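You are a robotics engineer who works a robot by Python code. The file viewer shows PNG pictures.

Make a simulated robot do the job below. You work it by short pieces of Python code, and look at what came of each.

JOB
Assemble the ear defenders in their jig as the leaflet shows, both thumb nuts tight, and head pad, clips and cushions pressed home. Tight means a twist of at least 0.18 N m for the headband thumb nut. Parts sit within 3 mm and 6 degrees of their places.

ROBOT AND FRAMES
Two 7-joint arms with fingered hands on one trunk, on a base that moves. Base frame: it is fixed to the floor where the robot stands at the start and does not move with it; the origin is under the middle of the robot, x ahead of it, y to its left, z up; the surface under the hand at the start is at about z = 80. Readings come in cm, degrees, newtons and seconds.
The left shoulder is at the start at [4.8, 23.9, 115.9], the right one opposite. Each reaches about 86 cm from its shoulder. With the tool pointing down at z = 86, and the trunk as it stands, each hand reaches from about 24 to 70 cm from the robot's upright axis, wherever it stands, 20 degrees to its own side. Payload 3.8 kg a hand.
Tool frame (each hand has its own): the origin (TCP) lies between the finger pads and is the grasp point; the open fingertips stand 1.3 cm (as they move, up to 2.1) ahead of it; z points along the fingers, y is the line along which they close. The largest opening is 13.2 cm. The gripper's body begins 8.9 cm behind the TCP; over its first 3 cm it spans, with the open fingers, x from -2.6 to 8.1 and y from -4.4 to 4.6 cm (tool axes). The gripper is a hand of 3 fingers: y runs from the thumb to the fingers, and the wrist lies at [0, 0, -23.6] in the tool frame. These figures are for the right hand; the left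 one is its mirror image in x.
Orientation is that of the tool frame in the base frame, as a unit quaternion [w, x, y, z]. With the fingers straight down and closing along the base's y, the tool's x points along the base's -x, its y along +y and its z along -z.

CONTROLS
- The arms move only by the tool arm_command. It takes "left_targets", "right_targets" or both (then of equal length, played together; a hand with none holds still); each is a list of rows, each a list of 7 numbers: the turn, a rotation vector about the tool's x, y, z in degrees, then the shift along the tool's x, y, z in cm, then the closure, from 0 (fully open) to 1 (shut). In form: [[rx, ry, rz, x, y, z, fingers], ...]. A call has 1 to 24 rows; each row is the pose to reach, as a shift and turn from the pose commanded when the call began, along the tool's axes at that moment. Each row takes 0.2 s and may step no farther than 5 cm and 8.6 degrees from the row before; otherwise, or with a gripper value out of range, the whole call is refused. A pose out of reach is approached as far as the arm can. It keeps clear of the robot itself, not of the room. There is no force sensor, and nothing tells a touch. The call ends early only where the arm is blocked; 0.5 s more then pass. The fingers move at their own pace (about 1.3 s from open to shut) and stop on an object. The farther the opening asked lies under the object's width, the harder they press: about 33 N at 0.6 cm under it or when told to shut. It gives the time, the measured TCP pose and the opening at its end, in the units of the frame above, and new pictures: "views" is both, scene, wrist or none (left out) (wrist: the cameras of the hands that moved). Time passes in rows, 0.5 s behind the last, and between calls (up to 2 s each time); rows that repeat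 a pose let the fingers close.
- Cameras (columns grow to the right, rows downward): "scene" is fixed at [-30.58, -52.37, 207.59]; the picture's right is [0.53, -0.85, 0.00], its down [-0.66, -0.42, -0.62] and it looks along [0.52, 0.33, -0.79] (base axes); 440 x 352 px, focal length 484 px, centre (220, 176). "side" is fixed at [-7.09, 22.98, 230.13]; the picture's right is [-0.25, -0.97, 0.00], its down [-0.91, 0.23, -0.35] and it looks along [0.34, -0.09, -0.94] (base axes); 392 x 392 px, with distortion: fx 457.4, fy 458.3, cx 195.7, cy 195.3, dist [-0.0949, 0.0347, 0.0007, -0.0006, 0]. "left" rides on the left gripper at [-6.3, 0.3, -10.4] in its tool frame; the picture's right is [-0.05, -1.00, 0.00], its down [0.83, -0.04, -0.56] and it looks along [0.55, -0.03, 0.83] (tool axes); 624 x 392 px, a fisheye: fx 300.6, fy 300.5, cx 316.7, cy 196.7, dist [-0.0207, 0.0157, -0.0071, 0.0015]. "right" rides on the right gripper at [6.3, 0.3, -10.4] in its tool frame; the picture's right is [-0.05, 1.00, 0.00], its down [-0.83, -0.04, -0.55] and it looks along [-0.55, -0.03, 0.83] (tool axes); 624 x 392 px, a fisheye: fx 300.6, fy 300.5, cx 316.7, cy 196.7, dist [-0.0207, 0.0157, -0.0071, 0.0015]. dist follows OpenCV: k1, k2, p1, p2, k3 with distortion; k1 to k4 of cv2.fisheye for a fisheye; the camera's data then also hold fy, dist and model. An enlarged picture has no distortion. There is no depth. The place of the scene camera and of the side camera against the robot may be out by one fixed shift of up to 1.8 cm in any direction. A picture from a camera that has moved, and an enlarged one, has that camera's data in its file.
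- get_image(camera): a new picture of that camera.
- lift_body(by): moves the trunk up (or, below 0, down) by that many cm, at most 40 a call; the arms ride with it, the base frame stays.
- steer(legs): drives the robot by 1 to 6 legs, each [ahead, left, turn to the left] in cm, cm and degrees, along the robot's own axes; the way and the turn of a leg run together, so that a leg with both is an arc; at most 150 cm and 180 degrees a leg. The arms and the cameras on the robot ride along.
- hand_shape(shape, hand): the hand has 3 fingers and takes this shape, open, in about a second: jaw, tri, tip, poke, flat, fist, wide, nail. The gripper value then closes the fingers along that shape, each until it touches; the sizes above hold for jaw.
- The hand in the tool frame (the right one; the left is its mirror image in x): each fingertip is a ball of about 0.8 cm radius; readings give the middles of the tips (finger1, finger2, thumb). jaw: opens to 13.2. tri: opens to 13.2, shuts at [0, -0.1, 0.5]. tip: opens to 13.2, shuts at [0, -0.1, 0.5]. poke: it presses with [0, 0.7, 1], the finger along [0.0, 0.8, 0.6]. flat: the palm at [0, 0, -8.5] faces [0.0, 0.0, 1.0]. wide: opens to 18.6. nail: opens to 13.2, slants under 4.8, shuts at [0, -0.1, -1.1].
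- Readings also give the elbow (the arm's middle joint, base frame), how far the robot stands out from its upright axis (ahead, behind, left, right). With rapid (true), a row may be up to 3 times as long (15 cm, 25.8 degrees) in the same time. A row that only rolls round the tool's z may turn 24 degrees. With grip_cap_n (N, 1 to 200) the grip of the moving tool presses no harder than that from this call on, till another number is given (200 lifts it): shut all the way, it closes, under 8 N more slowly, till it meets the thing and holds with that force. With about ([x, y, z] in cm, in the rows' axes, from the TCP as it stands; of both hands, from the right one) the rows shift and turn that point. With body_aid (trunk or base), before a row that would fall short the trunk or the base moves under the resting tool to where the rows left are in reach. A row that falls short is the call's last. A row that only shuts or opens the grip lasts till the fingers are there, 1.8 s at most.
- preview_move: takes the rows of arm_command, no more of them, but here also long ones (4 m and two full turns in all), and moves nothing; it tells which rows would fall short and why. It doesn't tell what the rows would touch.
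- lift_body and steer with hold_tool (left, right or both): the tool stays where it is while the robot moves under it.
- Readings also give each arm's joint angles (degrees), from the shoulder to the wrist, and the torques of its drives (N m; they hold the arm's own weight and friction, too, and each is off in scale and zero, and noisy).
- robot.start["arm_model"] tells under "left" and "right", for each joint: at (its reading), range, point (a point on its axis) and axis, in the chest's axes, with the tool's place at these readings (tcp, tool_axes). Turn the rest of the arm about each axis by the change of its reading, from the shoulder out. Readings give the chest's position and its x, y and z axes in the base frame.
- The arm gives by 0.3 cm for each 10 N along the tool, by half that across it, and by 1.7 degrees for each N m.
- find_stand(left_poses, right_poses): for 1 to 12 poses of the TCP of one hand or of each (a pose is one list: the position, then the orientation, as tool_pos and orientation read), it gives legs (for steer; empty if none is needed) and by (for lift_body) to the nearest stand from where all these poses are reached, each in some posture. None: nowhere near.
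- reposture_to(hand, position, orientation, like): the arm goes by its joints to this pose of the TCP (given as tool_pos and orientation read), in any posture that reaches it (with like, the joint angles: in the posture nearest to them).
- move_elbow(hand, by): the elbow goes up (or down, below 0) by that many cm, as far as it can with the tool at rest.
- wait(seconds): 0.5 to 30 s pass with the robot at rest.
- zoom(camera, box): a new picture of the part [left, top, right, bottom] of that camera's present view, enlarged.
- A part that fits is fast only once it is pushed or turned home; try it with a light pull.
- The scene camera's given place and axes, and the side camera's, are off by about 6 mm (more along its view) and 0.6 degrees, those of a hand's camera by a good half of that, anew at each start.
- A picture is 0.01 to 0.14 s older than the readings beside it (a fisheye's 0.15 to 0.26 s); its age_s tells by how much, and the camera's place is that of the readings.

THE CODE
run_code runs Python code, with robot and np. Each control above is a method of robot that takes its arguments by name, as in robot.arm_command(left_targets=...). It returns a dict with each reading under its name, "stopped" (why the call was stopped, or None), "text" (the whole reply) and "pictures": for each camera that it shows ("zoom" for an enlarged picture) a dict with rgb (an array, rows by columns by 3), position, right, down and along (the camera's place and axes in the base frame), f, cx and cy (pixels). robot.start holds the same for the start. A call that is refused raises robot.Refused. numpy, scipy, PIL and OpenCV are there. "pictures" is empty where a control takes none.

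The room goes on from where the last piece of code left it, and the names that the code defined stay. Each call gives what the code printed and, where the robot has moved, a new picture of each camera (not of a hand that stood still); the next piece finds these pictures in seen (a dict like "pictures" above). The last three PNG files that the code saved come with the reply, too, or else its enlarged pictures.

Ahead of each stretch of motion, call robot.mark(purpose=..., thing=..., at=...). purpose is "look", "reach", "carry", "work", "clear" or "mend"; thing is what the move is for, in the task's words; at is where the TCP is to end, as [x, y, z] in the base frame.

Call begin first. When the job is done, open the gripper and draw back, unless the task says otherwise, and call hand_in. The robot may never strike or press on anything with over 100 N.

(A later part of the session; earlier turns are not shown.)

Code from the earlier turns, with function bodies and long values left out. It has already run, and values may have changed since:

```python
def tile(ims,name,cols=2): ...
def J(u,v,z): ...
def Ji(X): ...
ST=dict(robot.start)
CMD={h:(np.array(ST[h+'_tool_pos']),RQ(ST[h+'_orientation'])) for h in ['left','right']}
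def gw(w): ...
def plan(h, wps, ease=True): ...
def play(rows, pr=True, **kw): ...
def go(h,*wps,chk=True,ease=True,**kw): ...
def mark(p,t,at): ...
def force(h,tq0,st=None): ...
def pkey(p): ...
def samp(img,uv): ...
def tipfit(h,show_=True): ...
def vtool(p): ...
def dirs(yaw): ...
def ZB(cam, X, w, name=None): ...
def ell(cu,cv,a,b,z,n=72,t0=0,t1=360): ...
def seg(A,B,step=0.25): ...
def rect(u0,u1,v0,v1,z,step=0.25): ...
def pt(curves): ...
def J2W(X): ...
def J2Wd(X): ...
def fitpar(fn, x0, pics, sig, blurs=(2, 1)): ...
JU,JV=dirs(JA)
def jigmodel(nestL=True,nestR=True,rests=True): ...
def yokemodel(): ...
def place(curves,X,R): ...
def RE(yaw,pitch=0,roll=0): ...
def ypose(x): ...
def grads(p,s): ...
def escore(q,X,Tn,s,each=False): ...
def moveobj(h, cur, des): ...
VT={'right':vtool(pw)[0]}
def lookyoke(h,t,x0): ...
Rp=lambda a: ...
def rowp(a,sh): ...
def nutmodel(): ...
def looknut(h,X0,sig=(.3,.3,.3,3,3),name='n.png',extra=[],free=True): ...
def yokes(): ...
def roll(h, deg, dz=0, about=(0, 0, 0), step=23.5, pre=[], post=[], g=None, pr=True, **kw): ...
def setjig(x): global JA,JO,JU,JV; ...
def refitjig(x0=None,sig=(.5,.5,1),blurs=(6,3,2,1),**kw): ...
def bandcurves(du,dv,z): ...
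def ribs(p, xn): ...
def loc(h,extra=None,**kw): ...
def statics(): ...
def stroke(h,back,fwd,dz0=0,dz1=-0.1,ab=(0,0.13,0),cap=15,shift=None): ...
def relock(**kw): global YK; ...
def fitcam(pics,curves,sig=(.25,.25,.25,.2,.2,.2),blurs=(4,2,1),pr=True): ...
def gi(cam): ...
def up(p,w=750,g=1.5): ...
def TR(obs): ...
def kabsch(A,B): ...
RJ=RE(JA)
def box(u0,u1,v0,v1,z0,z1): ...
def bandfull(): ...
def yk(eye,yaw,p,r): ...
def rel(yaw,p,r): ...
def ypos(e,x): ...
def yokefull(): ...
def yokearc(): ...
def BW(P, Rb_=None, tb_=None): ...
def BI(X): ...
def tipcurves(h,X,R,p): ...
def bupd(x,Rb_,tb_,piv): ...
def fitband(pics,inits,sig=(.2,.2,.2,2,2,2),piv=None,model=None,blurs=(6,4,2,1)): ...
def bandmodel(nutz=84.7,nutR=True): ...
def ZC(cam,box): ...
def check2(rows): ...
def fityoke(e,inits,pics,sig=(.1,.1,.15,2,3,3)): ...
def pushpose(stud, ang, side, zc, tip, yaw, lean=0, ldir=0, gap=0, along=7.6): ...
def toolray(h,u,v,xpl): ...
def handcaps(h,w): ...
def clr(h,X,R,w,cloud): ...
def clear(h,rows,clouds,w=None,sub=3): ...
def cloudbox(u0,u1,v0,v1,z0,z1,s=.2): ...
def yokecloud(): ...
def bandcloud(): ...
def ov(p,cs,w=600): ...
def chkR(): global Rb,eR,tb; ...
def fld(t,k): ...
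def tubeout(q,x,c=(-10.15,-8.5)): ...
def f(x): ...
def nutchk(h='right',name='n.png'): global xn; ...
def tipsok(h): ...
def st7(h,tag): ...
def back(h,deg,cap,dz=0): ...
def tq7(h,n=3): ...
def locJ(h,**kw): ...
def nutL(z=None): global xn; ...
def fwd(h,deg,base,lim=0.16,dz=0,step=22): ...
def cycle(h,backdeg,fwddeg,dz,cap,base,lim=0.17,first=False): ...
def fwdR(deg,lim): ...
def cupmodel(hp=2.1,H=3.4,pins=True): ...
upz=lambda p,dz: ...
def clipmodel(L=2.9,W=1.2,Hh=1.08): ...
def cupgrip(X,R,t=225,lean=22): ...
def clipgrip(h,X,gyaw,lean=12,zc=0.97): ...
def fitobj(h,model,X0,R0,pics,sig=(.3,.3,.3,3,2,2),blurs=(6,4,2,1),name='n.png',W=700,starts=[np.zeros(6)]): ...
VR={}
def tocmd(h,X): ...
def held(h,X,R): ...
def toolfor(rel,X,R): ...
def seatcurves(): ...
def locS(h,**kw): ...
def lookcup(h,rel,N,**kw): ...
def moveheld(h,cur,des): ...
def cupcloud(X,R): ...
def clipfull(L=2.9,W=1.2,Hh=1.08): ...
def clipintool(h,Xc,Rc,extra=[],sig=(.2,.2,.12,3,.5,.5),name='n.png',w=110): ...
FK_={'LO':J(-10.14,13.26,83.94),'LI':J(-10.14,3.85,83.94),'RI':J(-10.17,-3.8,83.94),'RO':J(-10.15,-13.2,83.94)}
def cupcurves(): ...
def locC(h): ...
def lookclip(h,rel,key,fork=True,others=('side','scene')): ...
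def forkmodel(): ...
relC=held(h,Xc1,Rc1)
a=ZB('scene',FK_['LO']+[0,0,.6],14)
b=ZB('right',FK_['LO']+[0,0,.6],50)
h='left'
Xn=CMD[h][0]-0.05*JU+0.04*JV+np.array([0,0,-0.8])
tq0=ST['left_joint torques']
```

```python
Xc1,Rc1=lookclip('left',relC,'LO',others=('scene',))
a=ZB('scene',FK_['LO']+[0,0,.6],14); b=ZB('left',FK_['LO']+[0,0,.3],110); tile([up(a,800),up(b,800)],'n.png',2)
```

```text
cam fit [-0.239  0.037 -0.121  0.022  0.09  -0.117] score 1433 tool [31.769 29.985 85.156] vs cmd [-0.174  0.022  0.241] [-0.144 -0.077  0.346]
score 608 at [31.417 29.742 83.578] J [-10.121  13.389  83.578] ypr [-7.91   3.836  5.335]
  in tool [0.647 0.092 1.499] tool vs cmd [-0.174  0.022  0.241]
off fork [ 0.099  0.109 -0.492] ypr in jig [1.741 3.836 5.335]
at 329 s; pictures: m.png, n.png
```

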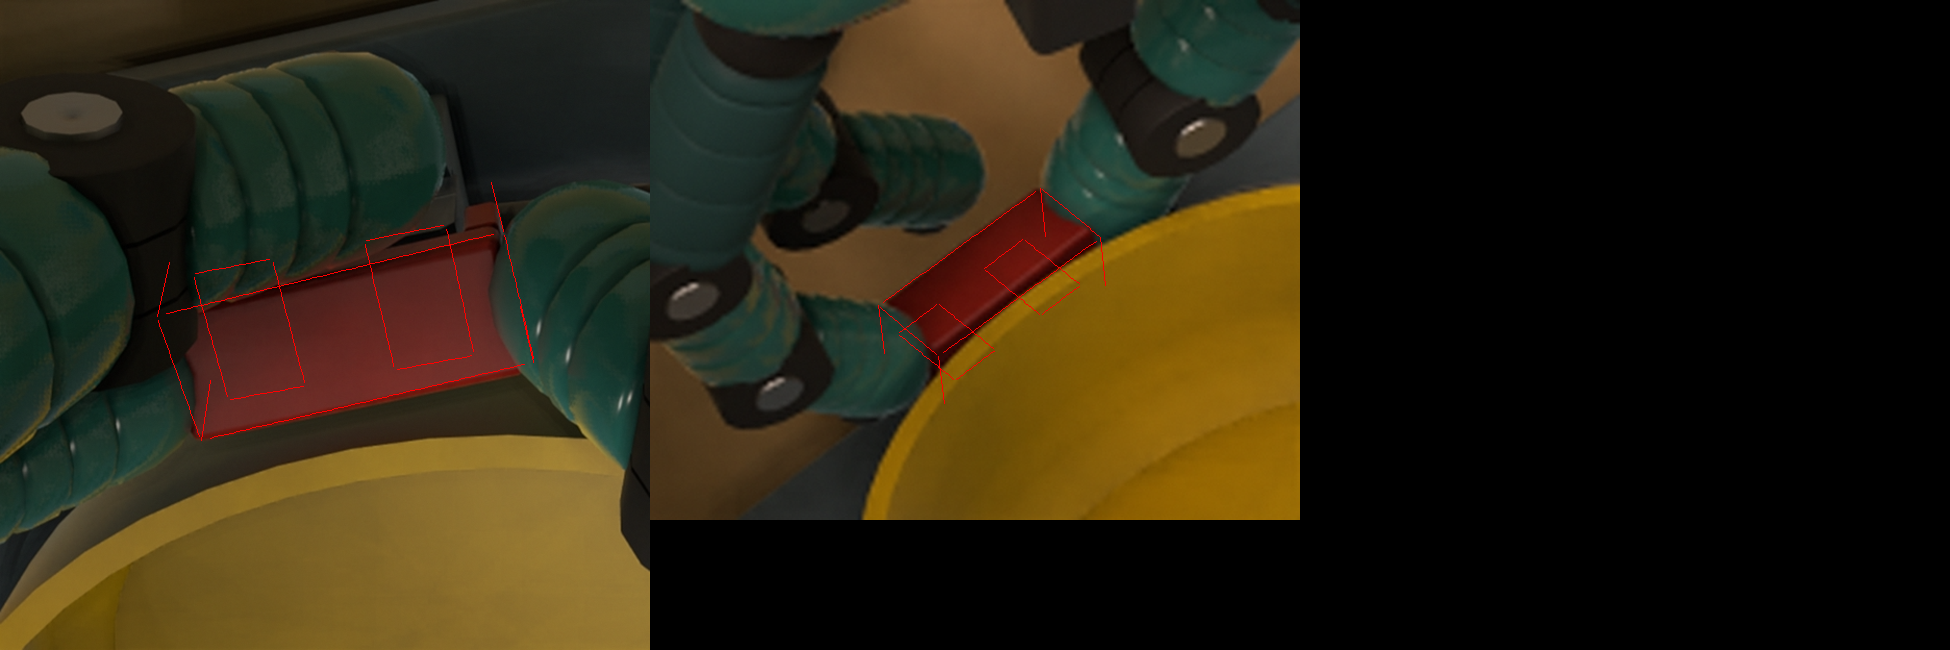

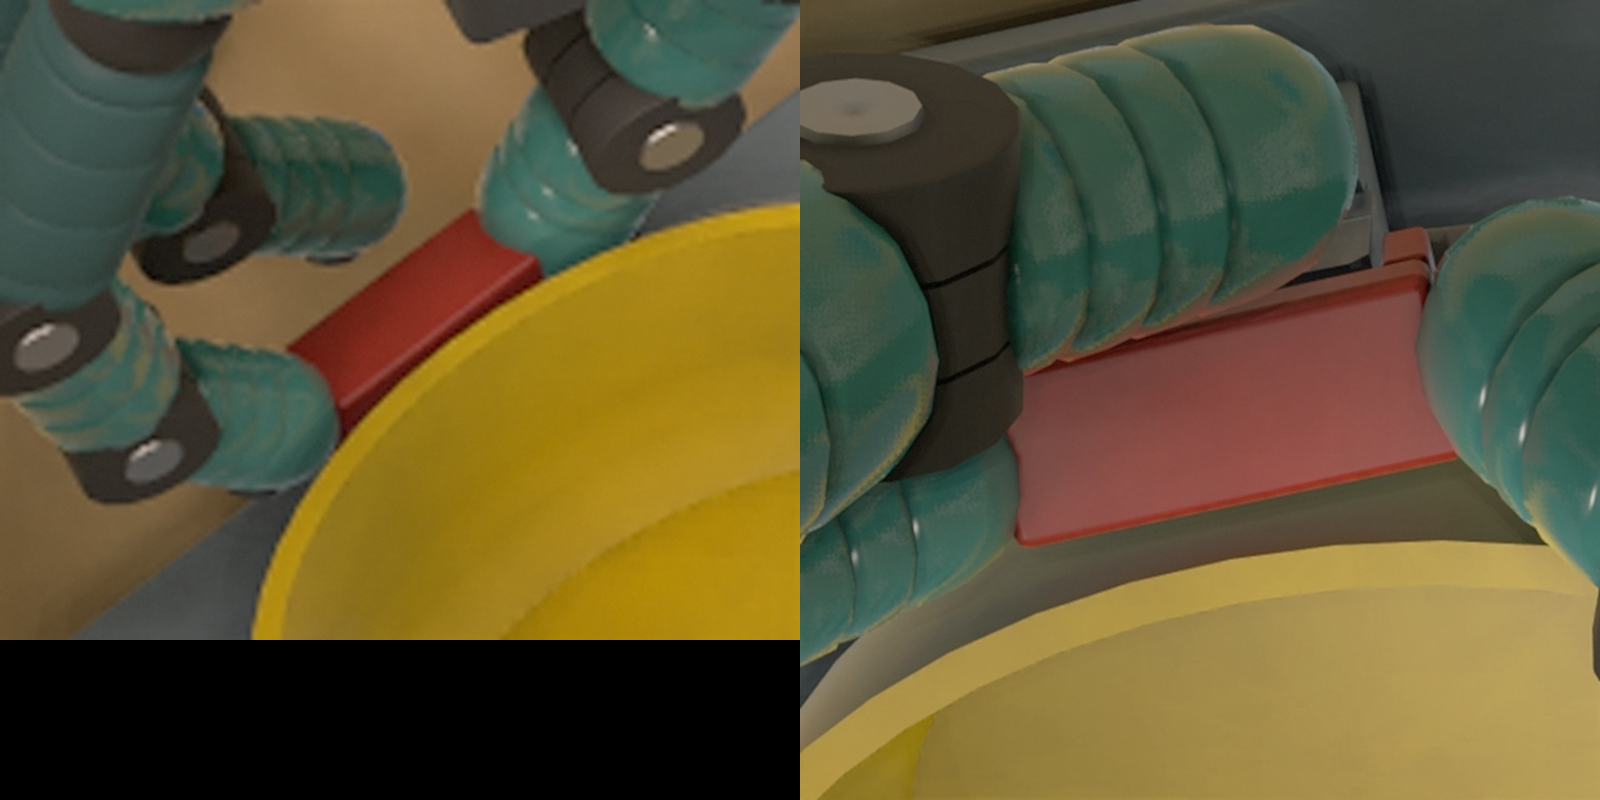

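```python
b=ZB('left',FK_['LO']+1.2*JU+0.5*JV+[0,0,.0],50); c=ZB('left',FK_['LO']-1.4*JU-0.5*JV+[0,0,.3],60); a=ZB('side',FK_['LO'],16)
tile([up(b,700,1.8),up(c,700,1.8),up(a,700,1.5)],'n.png',3)
```

```text
at 329 s; pictures: none, as the robot has not moved
```

View n.png

```text
The path n.png is not an absolute path, it should start with `/`. Maybe you meant /n.png?
```

```python
import os; print(os.getcwd())
tile([up(b,700,1.8),up(c,700,1.8),up(a,700,1.5)],'m.png',3)
```

```text
/workdir/runs/start0
at 329 s; pictures: none, as the robot has not moved
```

View /workdir/runs/start0/m.png

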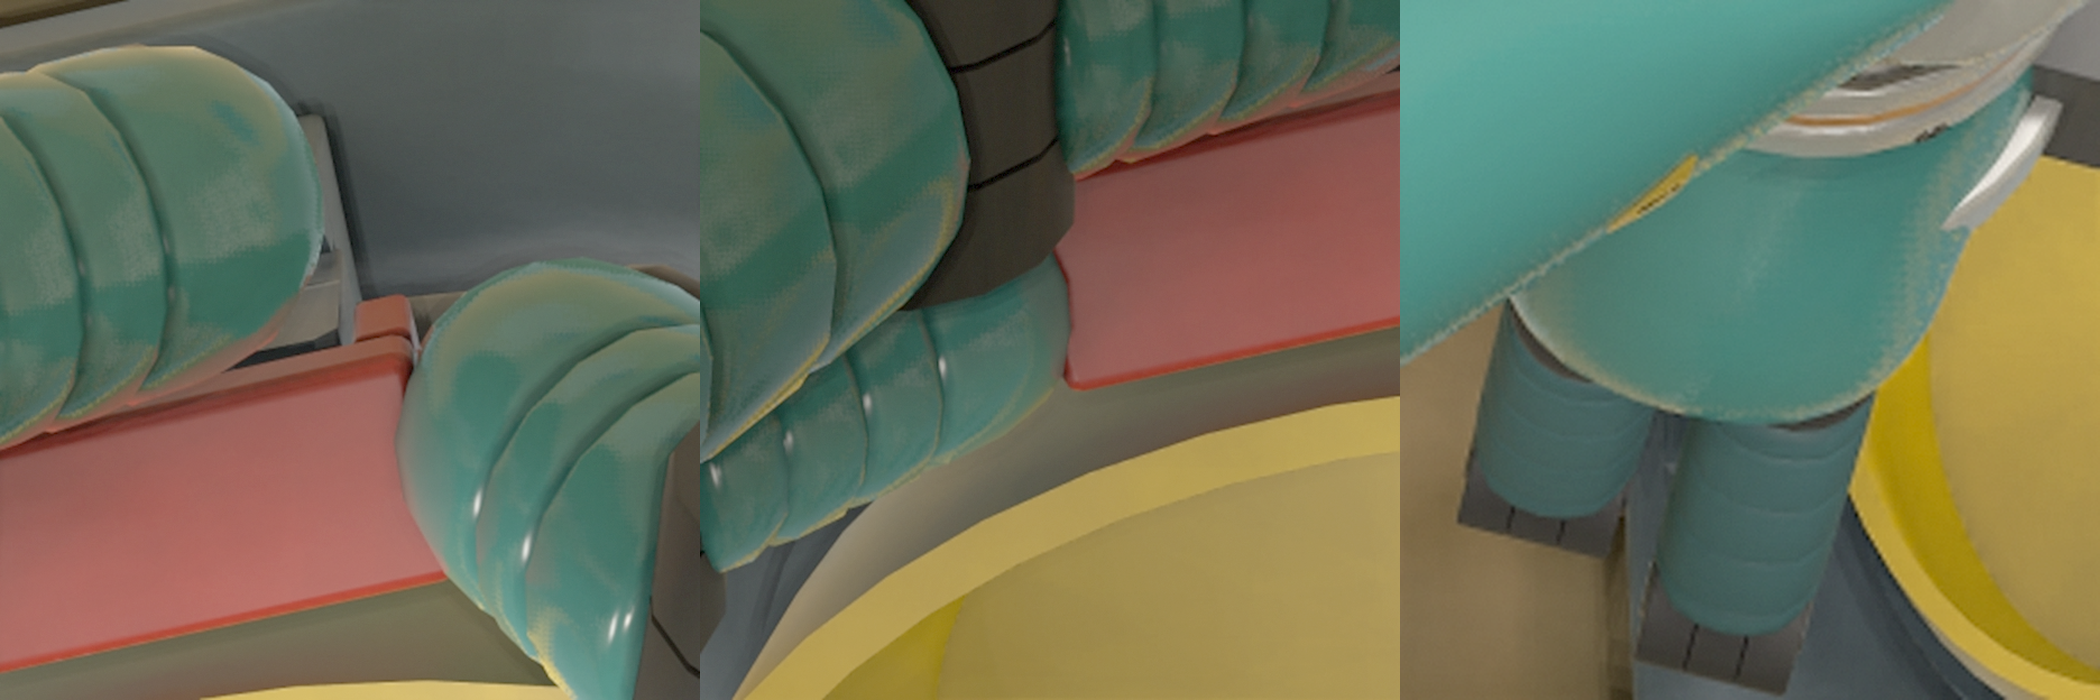

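```python
h='left'; X0=CMD[h][0].copy()
tq0=ST['left_joint torques']
r=go(h,(X0-0.16*JU+[0,0,-0.03],None,None,0.1,0),(X0-0.16*JU+[0,0,-0.25],None,None,0.12,0),ease=False); print(force(h,tq0))
```

```text
4 rows; every row is in reach
t=329.5 left at [31.76 29.88 84.83] d=[-0.025 -0.11   0.165] dR=[-0.17  -0.144  0.163] w=1.47 elbow=[17.22, 49.07, 119.32] v=30.1
   q=[73.1, 91.6, -77.3, 136.6, -106.5, 78.9, 40.3] tq=[5.79, 6.19, 4.1, 0.83, 0.13, -0.05, -0.13]
   tips=[[-1.18, 0.15, 0.3], [1.17, 2.12, 0.51], [-0.04, -1.93, 0.43]]
[ 1.502 -0.116  3.391  0.062  0.07   0.065]
at 330 s; pictures: scene, side
```

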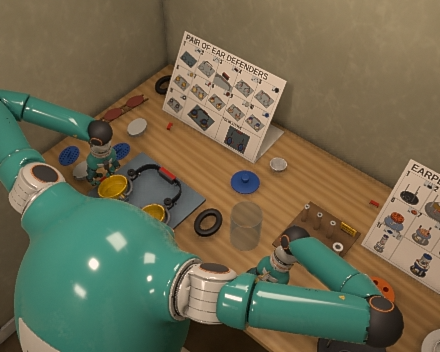

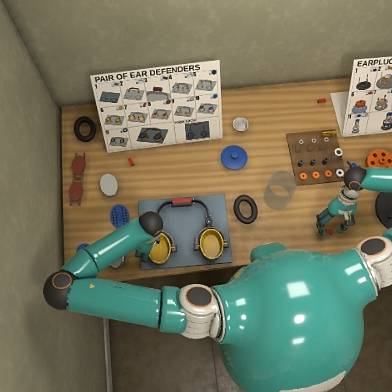

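```python
Xc1,Rc1=lookclip('left',relC,'LO',others=('scene',))
a=ZB('scene',FK_['LO']+[0,0,.6],14); b=ZB('left',FK_['LO']+[0,0,.3],110); tile([up(a,800),up(b,800)],'n.png',2)
```

```text
cam fit [-0.22   0.009  0.076 -0.032  0.083 -0.07 ] score 1446 tool [31.582 29.952 84.89 ] vs cmd [-0.203 -0.037  0.225] [-0.168 -0.187  0.281]
score 592 at [31.246 29.654 83.436] J [-10.274  13.273  83.436] ypr [-7.68   2.932 -1.234]
  in tool [0.668 0.066 1.366] tool vs cmd [-0.203 -0.037  0.225]
off fork [-0.054 -0.007 -0.634] ypr in jig [ 1.971  2.932 -1.234]
at 330 s; pictures: m.png, n.png
```

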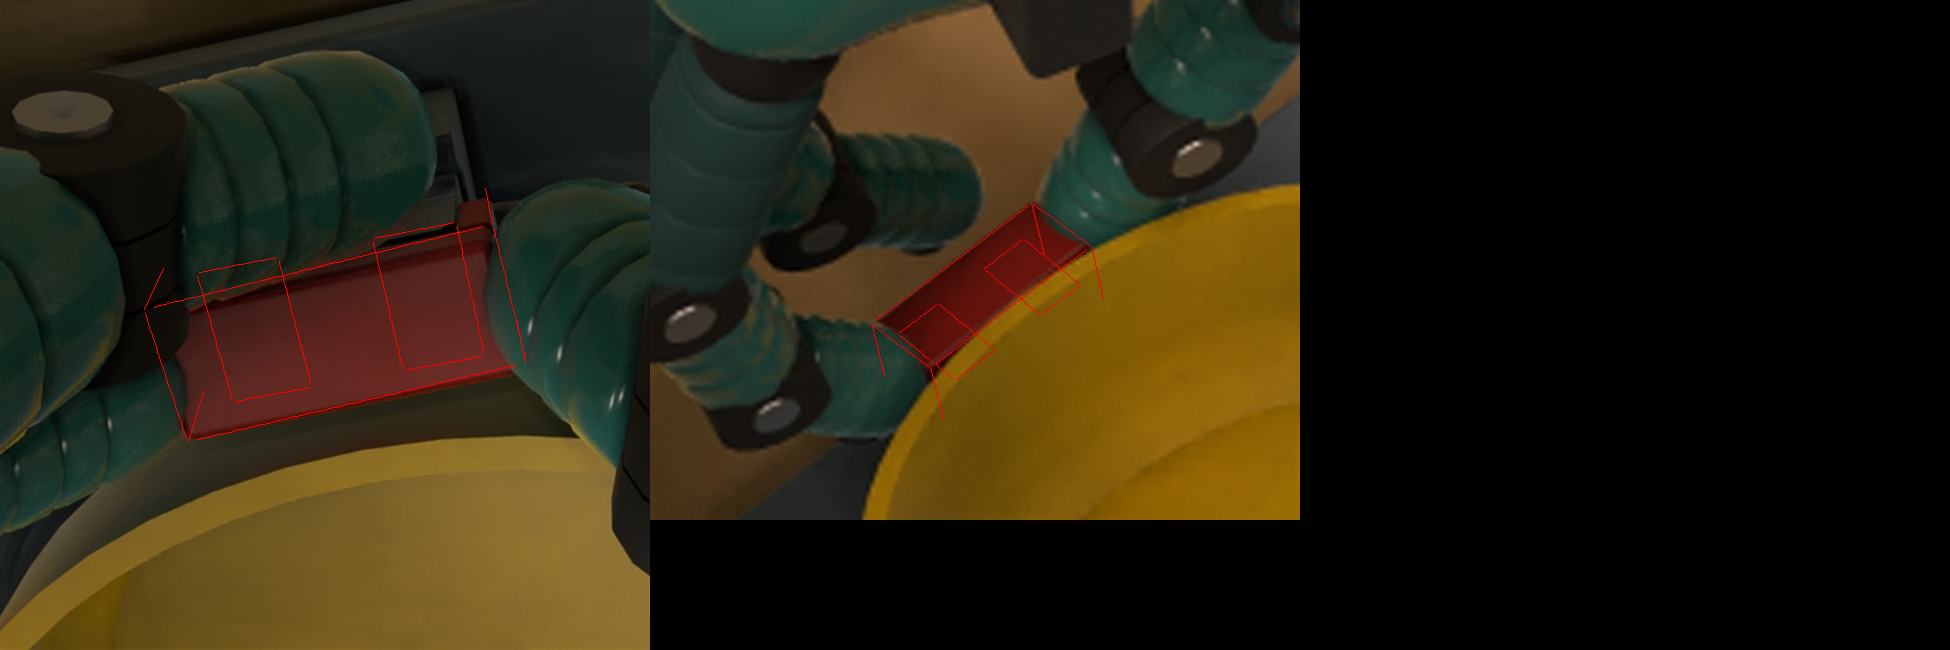

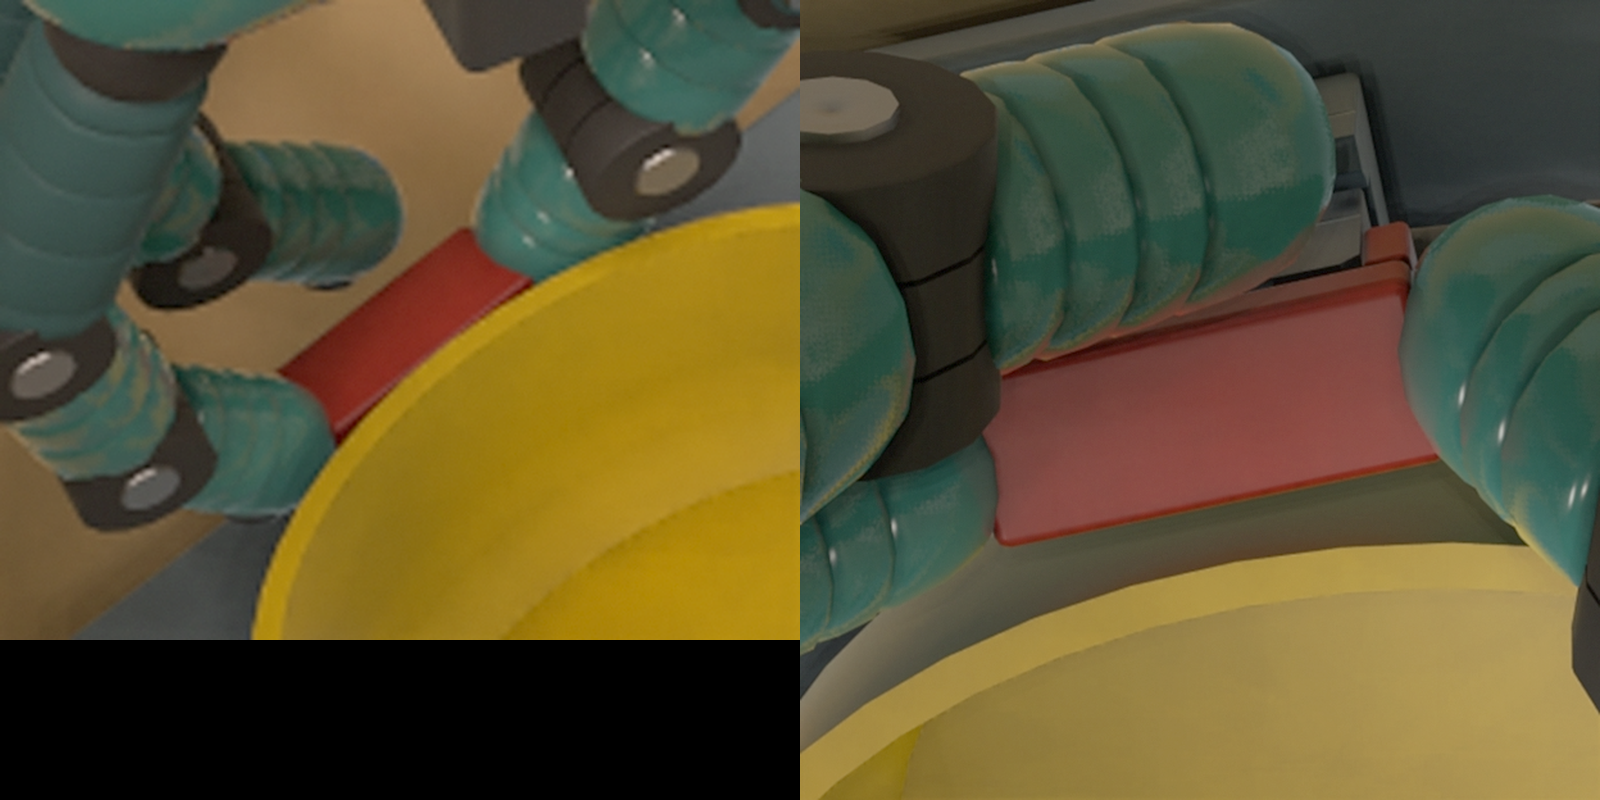

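```python
h='left'; X0,R0=CMD[h]; tipS={'left':np.array([1.18,0.15,0.3]),'right':np.array([-1.18,0.15,0.3])}
top=FK_['LO']+0.12*JV; top[2]=84.55
Xh=tocmd(h,top+[0,0,0.8+0.65]-VR[h].apply(tipS[h])); print(Xh-X0, gw(4.0))
mark('work','press clip 1 home',Xh-[0,0,1.2])
rows=[(X0,R0,gw(4.0))]+plan(h,[(X0+[0,0,1.2],None,gw(4.0),0.8,0.4),(Xh,None,gw(4.0),0.8,0)],ease=False)
rows+=[(Xh,R0,1.0)]
print(len(rows)); r=play({h:rows})
```

```text
[0.381 0.739 1.603] 0.696969696969697
5
t=333.4 left at [32.21 30.71 86.05] d=[ 0.043 -0.018 -0.218] dR=[-0.139  0.004  0.276] w=0.01 elbow=[16.55, 49.14, 120.11] v=30.0
   q=[74.2, 93.6, -76.0, 136.2, -103.7, 79.3, 37.7] tq=[6.84, 6.28, 4.89, -0.02, -0.14, 0.06, -0.08]
   tips=[[-1.1, 0.71, 0.51], [1.22, 0.53, 0.56], [-0.04, -0.51, 0.36]]
at 333 s; pictures: scene, left, side
```

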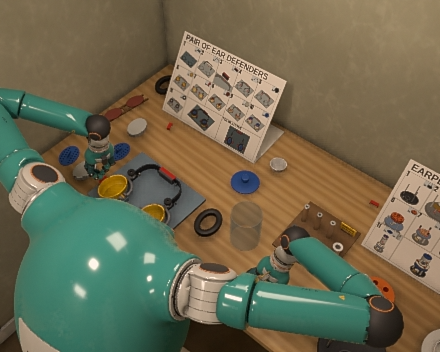

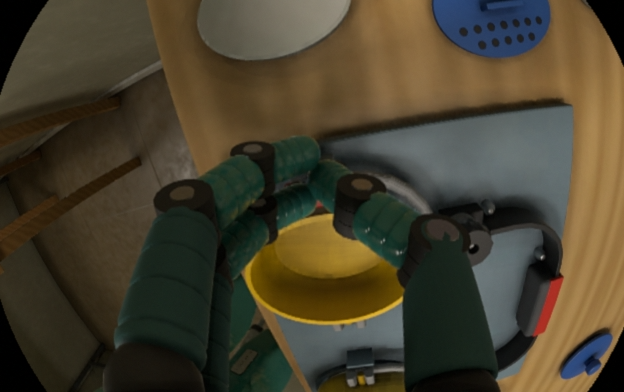

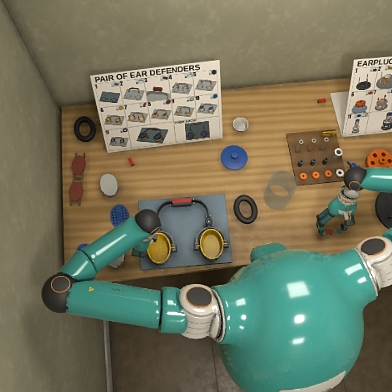

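```python
def lookseat(h,key,X0=None,others=('scene',),w=120):
    ps=locC(h); VR[h]=vtool(ps[0])[1]; F=FK_[key]; X=F-[0,0,0.7] if X0 is None else X0
    p=ZB(h,F+[0,0,.5],w); ex=[ZB(c,F+[0,0,.6],16 if c in('side','scene') else 60) for c in others]
    X,R=fitobj(h,clipfull(2.8),X,RJ,[p]+ex,sig=(.1,.1,.2,2,3,3),name=None)
    print('off fork',Ji(X)-Ji(F),'ypr in jig',(RJ.inv()*R).as_euler('ZYX',degrees=True))
    print('tips J-fork',[np.round(Ji(VT[h]+VR[h].apply(t))-Ji(F),2) for t in ST[h+'_fingertips']])
    tile([ov(q,place(clipfull(2.8),X,R)+tipcurves(h,VT[h],VR[h],q),650) for q in [p]+ex]+[up(q,650) for q in [p]+ex],'m.png',1+len(ex)); return X,R
Xc1,Rc1=lookseat('left','LO')
```

```text
cam fit [-0.243 -0.053  0.287 -0.064  0.087 -0.149] score 1577 tool [31.984 30.637 86.162] vs cmd [-0.183 -0.092 -0.105] [-0.297 -0.166  0.299]
score 390 at [31.343 29.653 83.477] J [-10.179  13.288  83.477] ypr [-8.569 -1.811 -0.29 ]
  in tool [ 1.619 -0.043  2.442] tool vs cmd [-0.183 -0.092 -0.105]
off fork [ 0.041  0.008 -0.593] ypr in jig [ 1.082 -1.811 -0.29 ]
tips J-fork [array([0.12, 2.41, 1.84]), array([-0.35,  0.18,  1.37]), array([1.  , 1.06, 1.71])]
at 333 s; pictures: m.png
```

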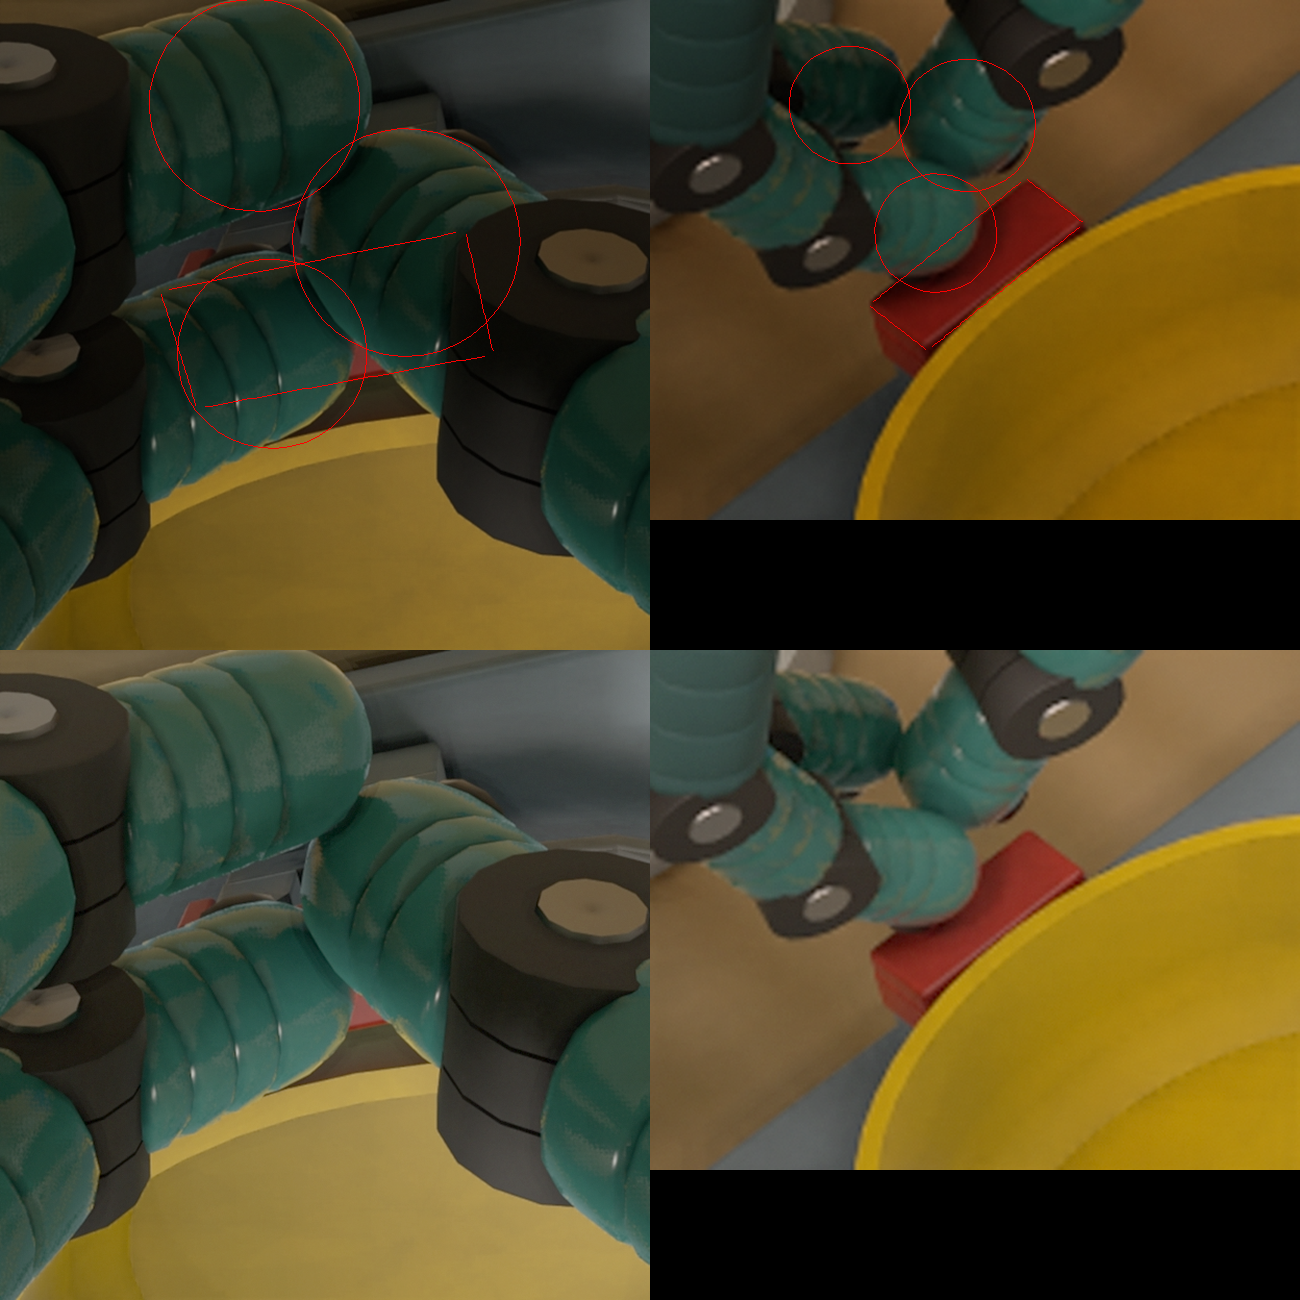

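```python
h='left'; X0,R0=CMD[h]; tq0=ST['left_joint torques']
X1=X0+0.3*JU-0.08*JV
rows=plan(h,[(X1,None,1.0,0.3,0),(X1-[0,0,1.15],None,1.0,0.3,0)],ease=False)
r=play({h:rows},grip_cap_n=200); print(force(h,tq0))
```

```text
t=334.9 left at [32.3  30.66 85.63] d=[-0.149  0.061  0.512] dR=[-0.139  0.004  0.276] w=0.01 elbow=[16.68, 48.99, 119.81] v=29.9
   q=[73.3, 92.8, -76.2, 135.4, -104.5, 78.9, 37.7] tq=[4.67, 3.45, 3.56, 0.23, -0.19, -1.82, -0.06]
   tips=[[-1.24, 0.04, 0.22], [1.21, -0.36, -0.01], [0.0, 0.47, -0.1]]
[-3.205  4.006 13.191  0.105  0.119  0.003]
at 335 s; pictures: scene, left, side
```

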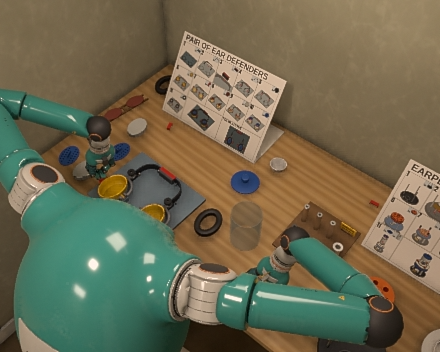

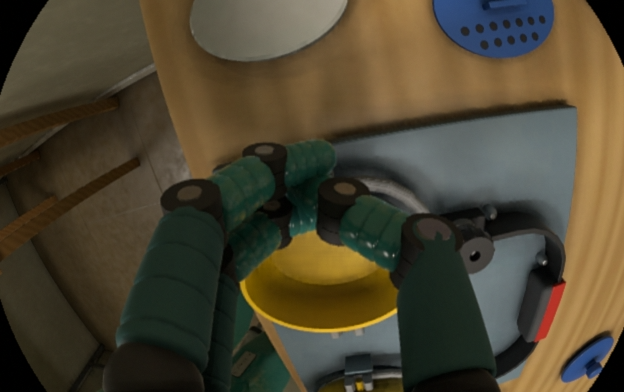

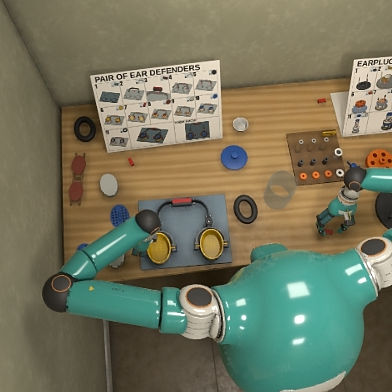

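```python
Xc1,Rc1=lookseat('left','LO')
```

```text
cam fit [-0.23  -0.002 -0.014  0.254  0.258 -0.341] score 1575 tool [32.034 30.651 85.704] vs cmd [-0.415  0.052  0.586] [ 0.057 -0.201  0.515]
score 325 at [31.321 29.598 83.511] J [-10.19   13.231  83.511] ypr [-9.599 -1.567 -2.006]
  in tool [1.635 0.03  1.936] tool vs cmd [-0.415  0.052  0.586]
off fork [ 0.03  -0.049 -0.559] ypr in jig [ 0.052 -1.567 -2.006]
tips J-fork [array([0.85, 2.33, 1.65]), array([ 0.57, -0.13,  1.4 ]), array([0.11, 1.21, 1.77])]
at 335 s; pictures: m.png
```

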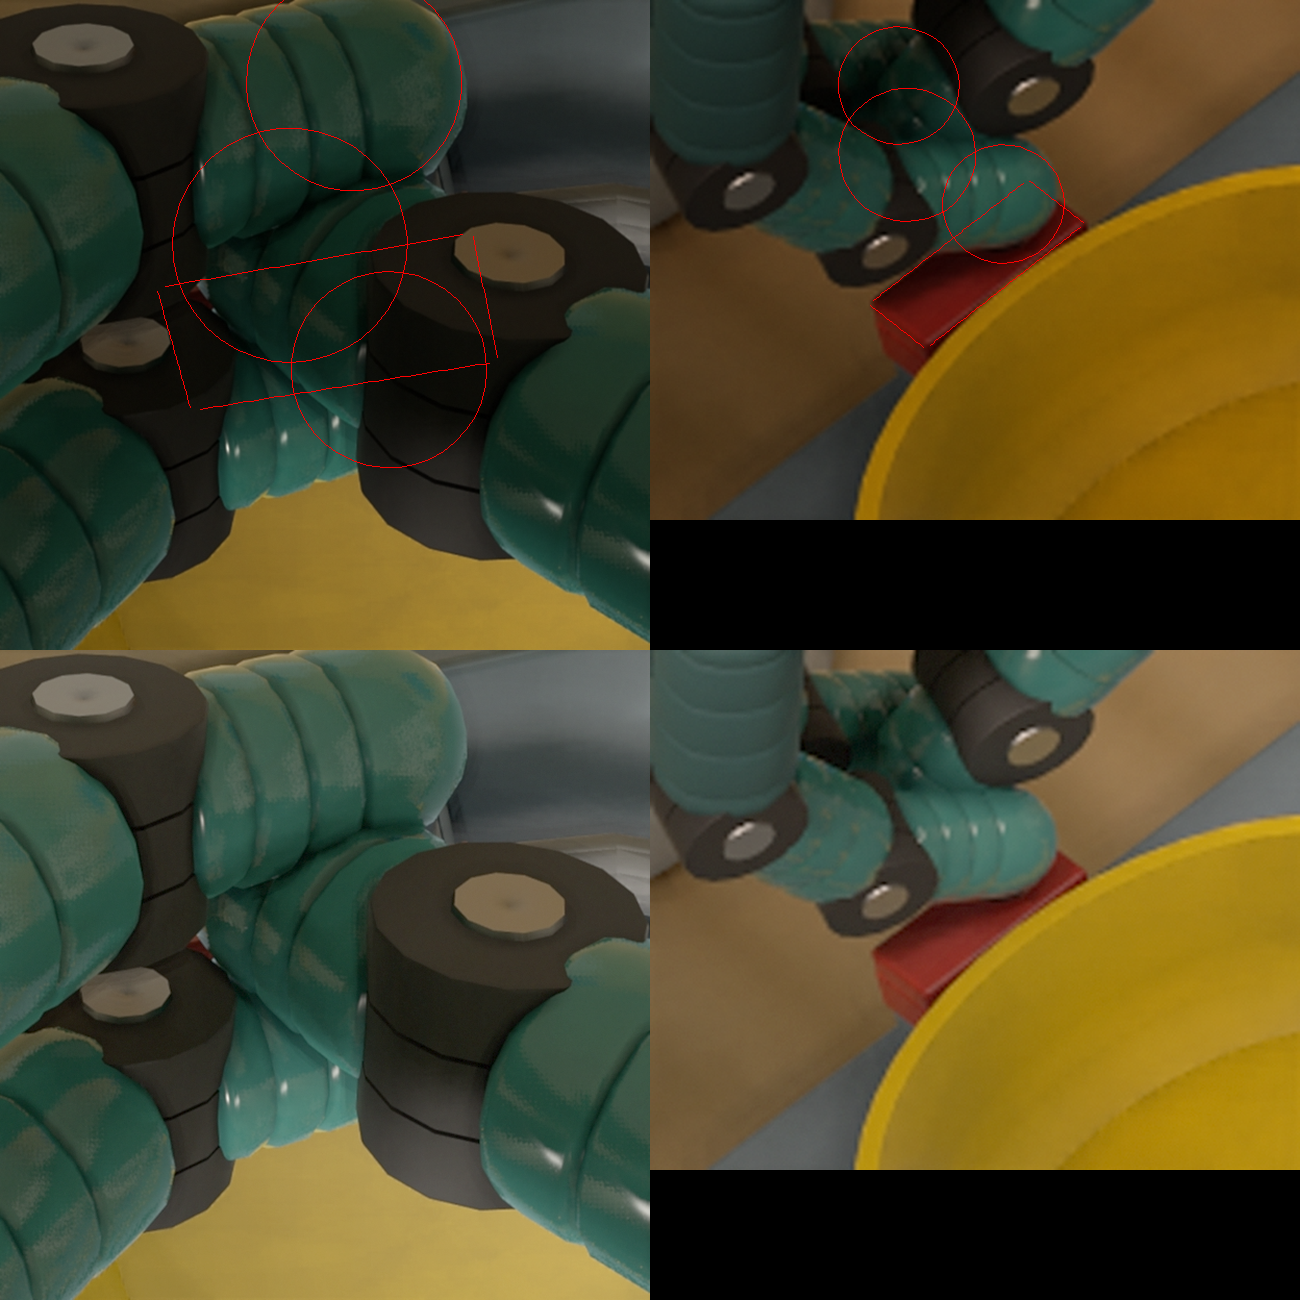

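```python
h='left'; X0,R0=CMD[h]
rows=plan(h,[(X0+np.array([-0.08,0.07,-0.55]),None,1.0,0.2,0)],ease=False)
r=play({h:rows}); print(force(h,tq0))
```

```text
t=336.0 left at [32.19 30.64 85.49] d=[-0.179 -0.029  0.922] dR=[-0.547  0.041  0.022] w=0.01 elbow=[16.5, 49.15, 119.79] v=30.0
   q=[73.0, 93.0, -76.2, 135.4, -104.7, 78.4, 37.4] tq=[3.69, 3.52, 2.4, -0.35, -0.45, -1.64, -0.05]
   tips=[[-1.24, 0.04, 0.22], [1.2, -0.38, -0.26], [0.03, 0.54, -0.18]]
[-3.79   2.212 17.413  0.068  0.148  0.002]
at 336 s; pictures: scene, side
```

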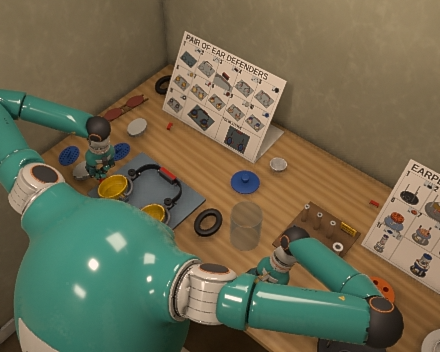

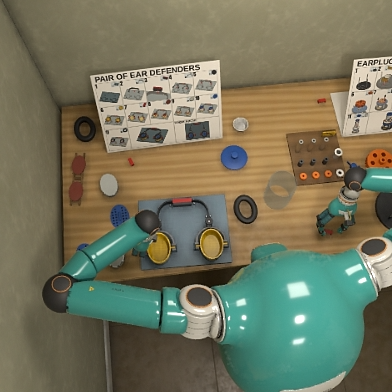

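```python
Xc1,Rc1=lookseat('left','LO')
```

```text
cam fit [-0.114  0.099  0.066  0.114  0.12  -0.212] score 1475 tool [32.028 30.715 85.478] vs cmd [-0.341  0.046  0.911] [-0.298 -0.126  0.244]
score 314 at [31.497 29.617 83.347] J [-10.021  13.279  83.347] ypr [-9.131 -0.254 -3.962]
  in tool [ 1.574 -0.152  1.879] tool vs cmd [-0.341  0.046  0.911]
off fork [ 0.199 -0.001 -0.723] ypr in jig [ 0.52  -0.254 -3.962]
tips J-fork [array([0.84, 2.39, 1.41]), array([ 0.58, -0.11,  1.42]), array([0.02, 1.25, 1.62])]
at 336 s; pictures: m.png
```

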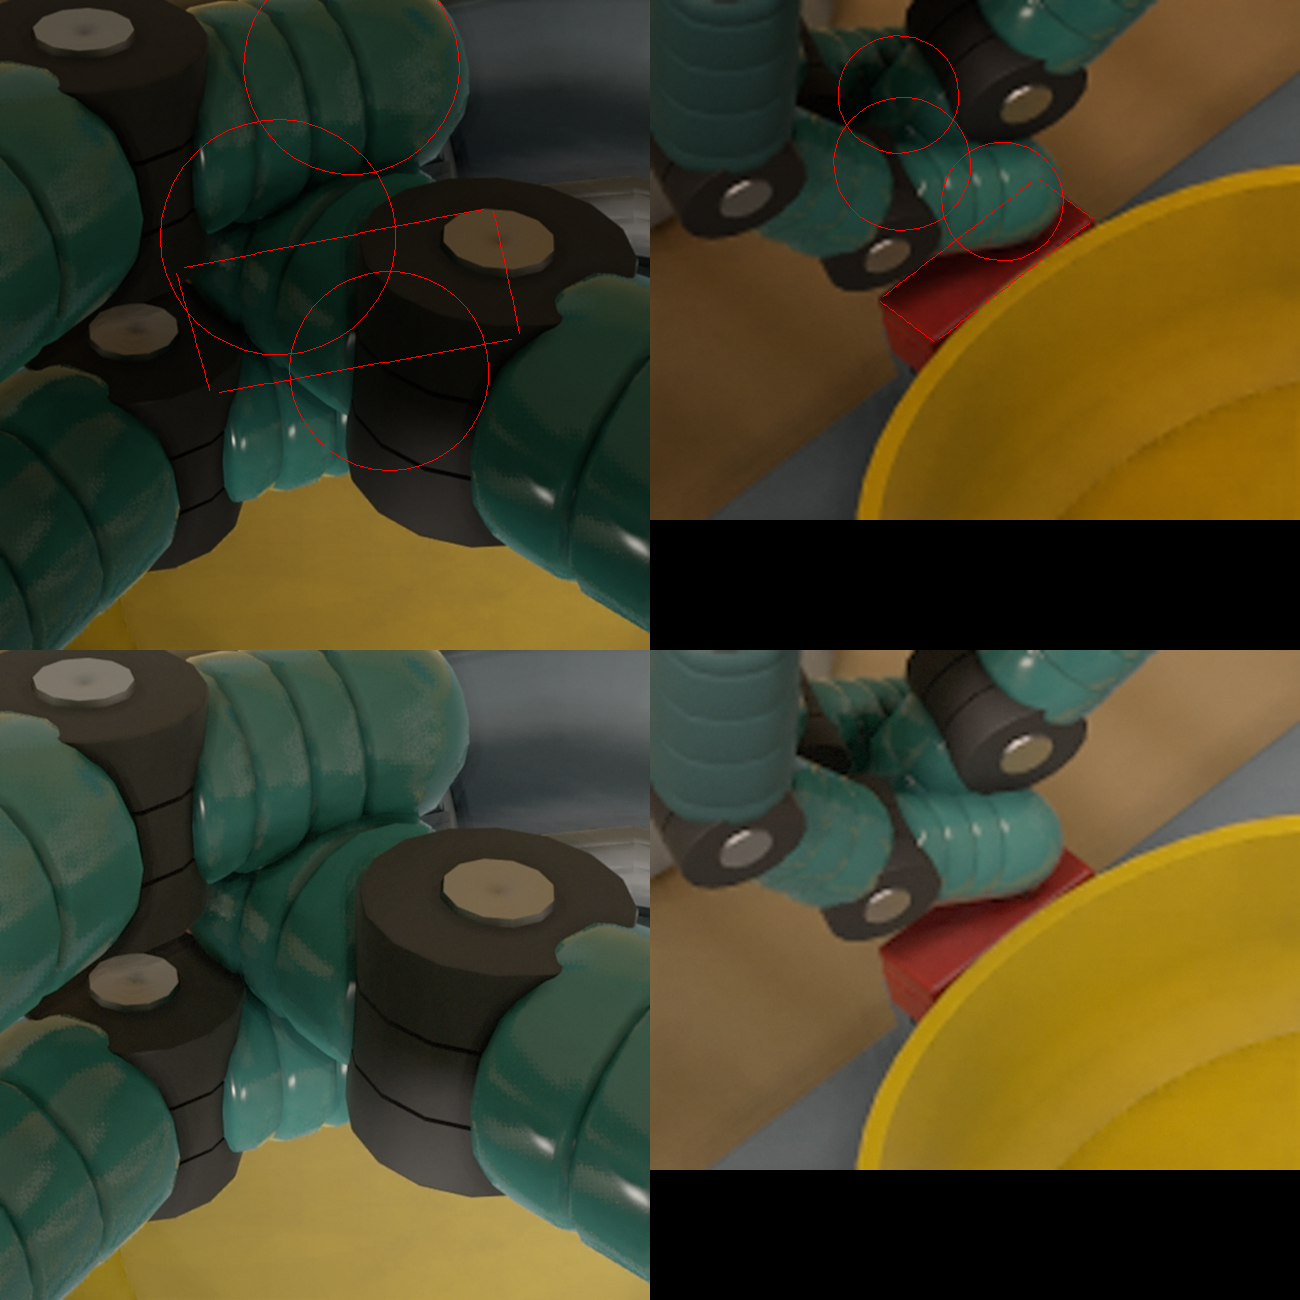

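```python
h='left'; a0=ZC('scene',[98,161,118,177]); s0=ZB('side',J(-8,7,83),40); c0=ZB('scene',FK_['LI'],16)
X0,R0=CMD[h]
rows=plan(h,[(X0+np.array([-0.08,0.02,-0.6]),None,1.0,0.2,0)],ease=False)
r=play({h:rows}); print(force(h,tq0))
```

```text
t=337.2 left at [31.96 30.83 85.28] d=[-0.329  0.141  1.312] dR=[-0.584 -0.116  0.006] w=0.01 elbow=[16.28, 49.2, 119.93] v=30.0
   q=[72.3, 93.3, -76.4, 135.4, -105.3, 77.6, 37.2] tq=[2.35, 0.19, 1.66, -1.02, -0.82, -3.17, -0.06]
   tips=[[-1.17, -0.08, 0.06], [1.17, -0.59, -0.44], [-0.01, 0.56, -0.21]]
[-8.486  5.592 29.442 -0.021  0.106  0.006]
at 337 s; pictures: scene, left, side, 1884_zoom.png, 1886_zoom.png, 1888_zoom.png
```

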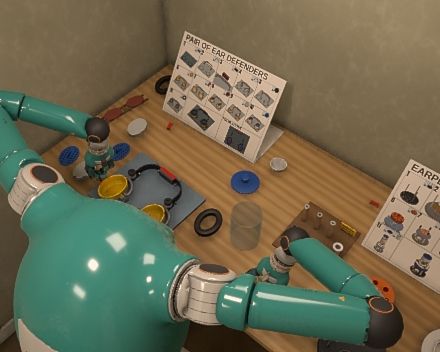

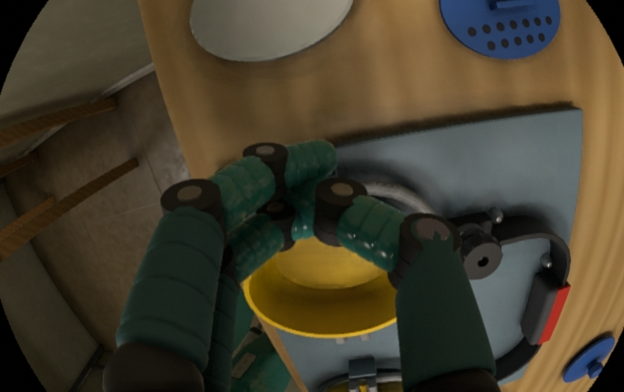

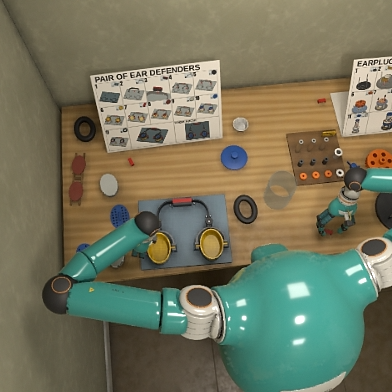

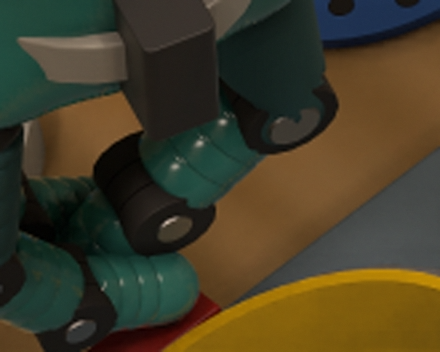

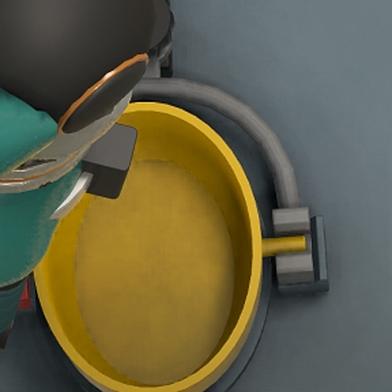

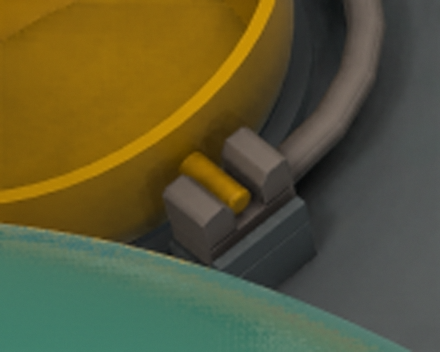

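```python
Xc1,Rc1=lookseat('left','LO')
s1=ZB('side',J(-8,7,83),40); c1=ZB('scene',FK_['LI'],16)
tile([up(s0,650),up(s1,650),ov(c0,place(forkmodel(),FK_['LI'],RJ),650),ov(c1,place(forkmodel(),FK_['LI'],RJ),650)],'n.png',2)
```

```text
cam fit [-0.155 -0.019  0.091  0.183  0.173 -0.263] score 1397 tool [31.801 30.856 85.185] vs cmd [-0.488  0.167  1.217] [-0.416 -0.435  0.339]
score 305 at [31.407 29.428 83.581] J [-10.077  13.078  83.581] ypr [-8.502 -1.334 -3.328]
  in tool [ 1.715 -0.364  1.3  ] tool vs cmd [-0.488  0.167  1.217]
off fork [ 0.143 -0.202 -0.489] ypr in jig [ 1.149 -1.334 -3.328]
tips J-fork [array([0.69, 2.37, 1.26]), array([ 0.54, -0.07,  1.3 ]), array([-0.24,  1.39,  1.36])]
at 337 s; pictures: m.png, n.png
```

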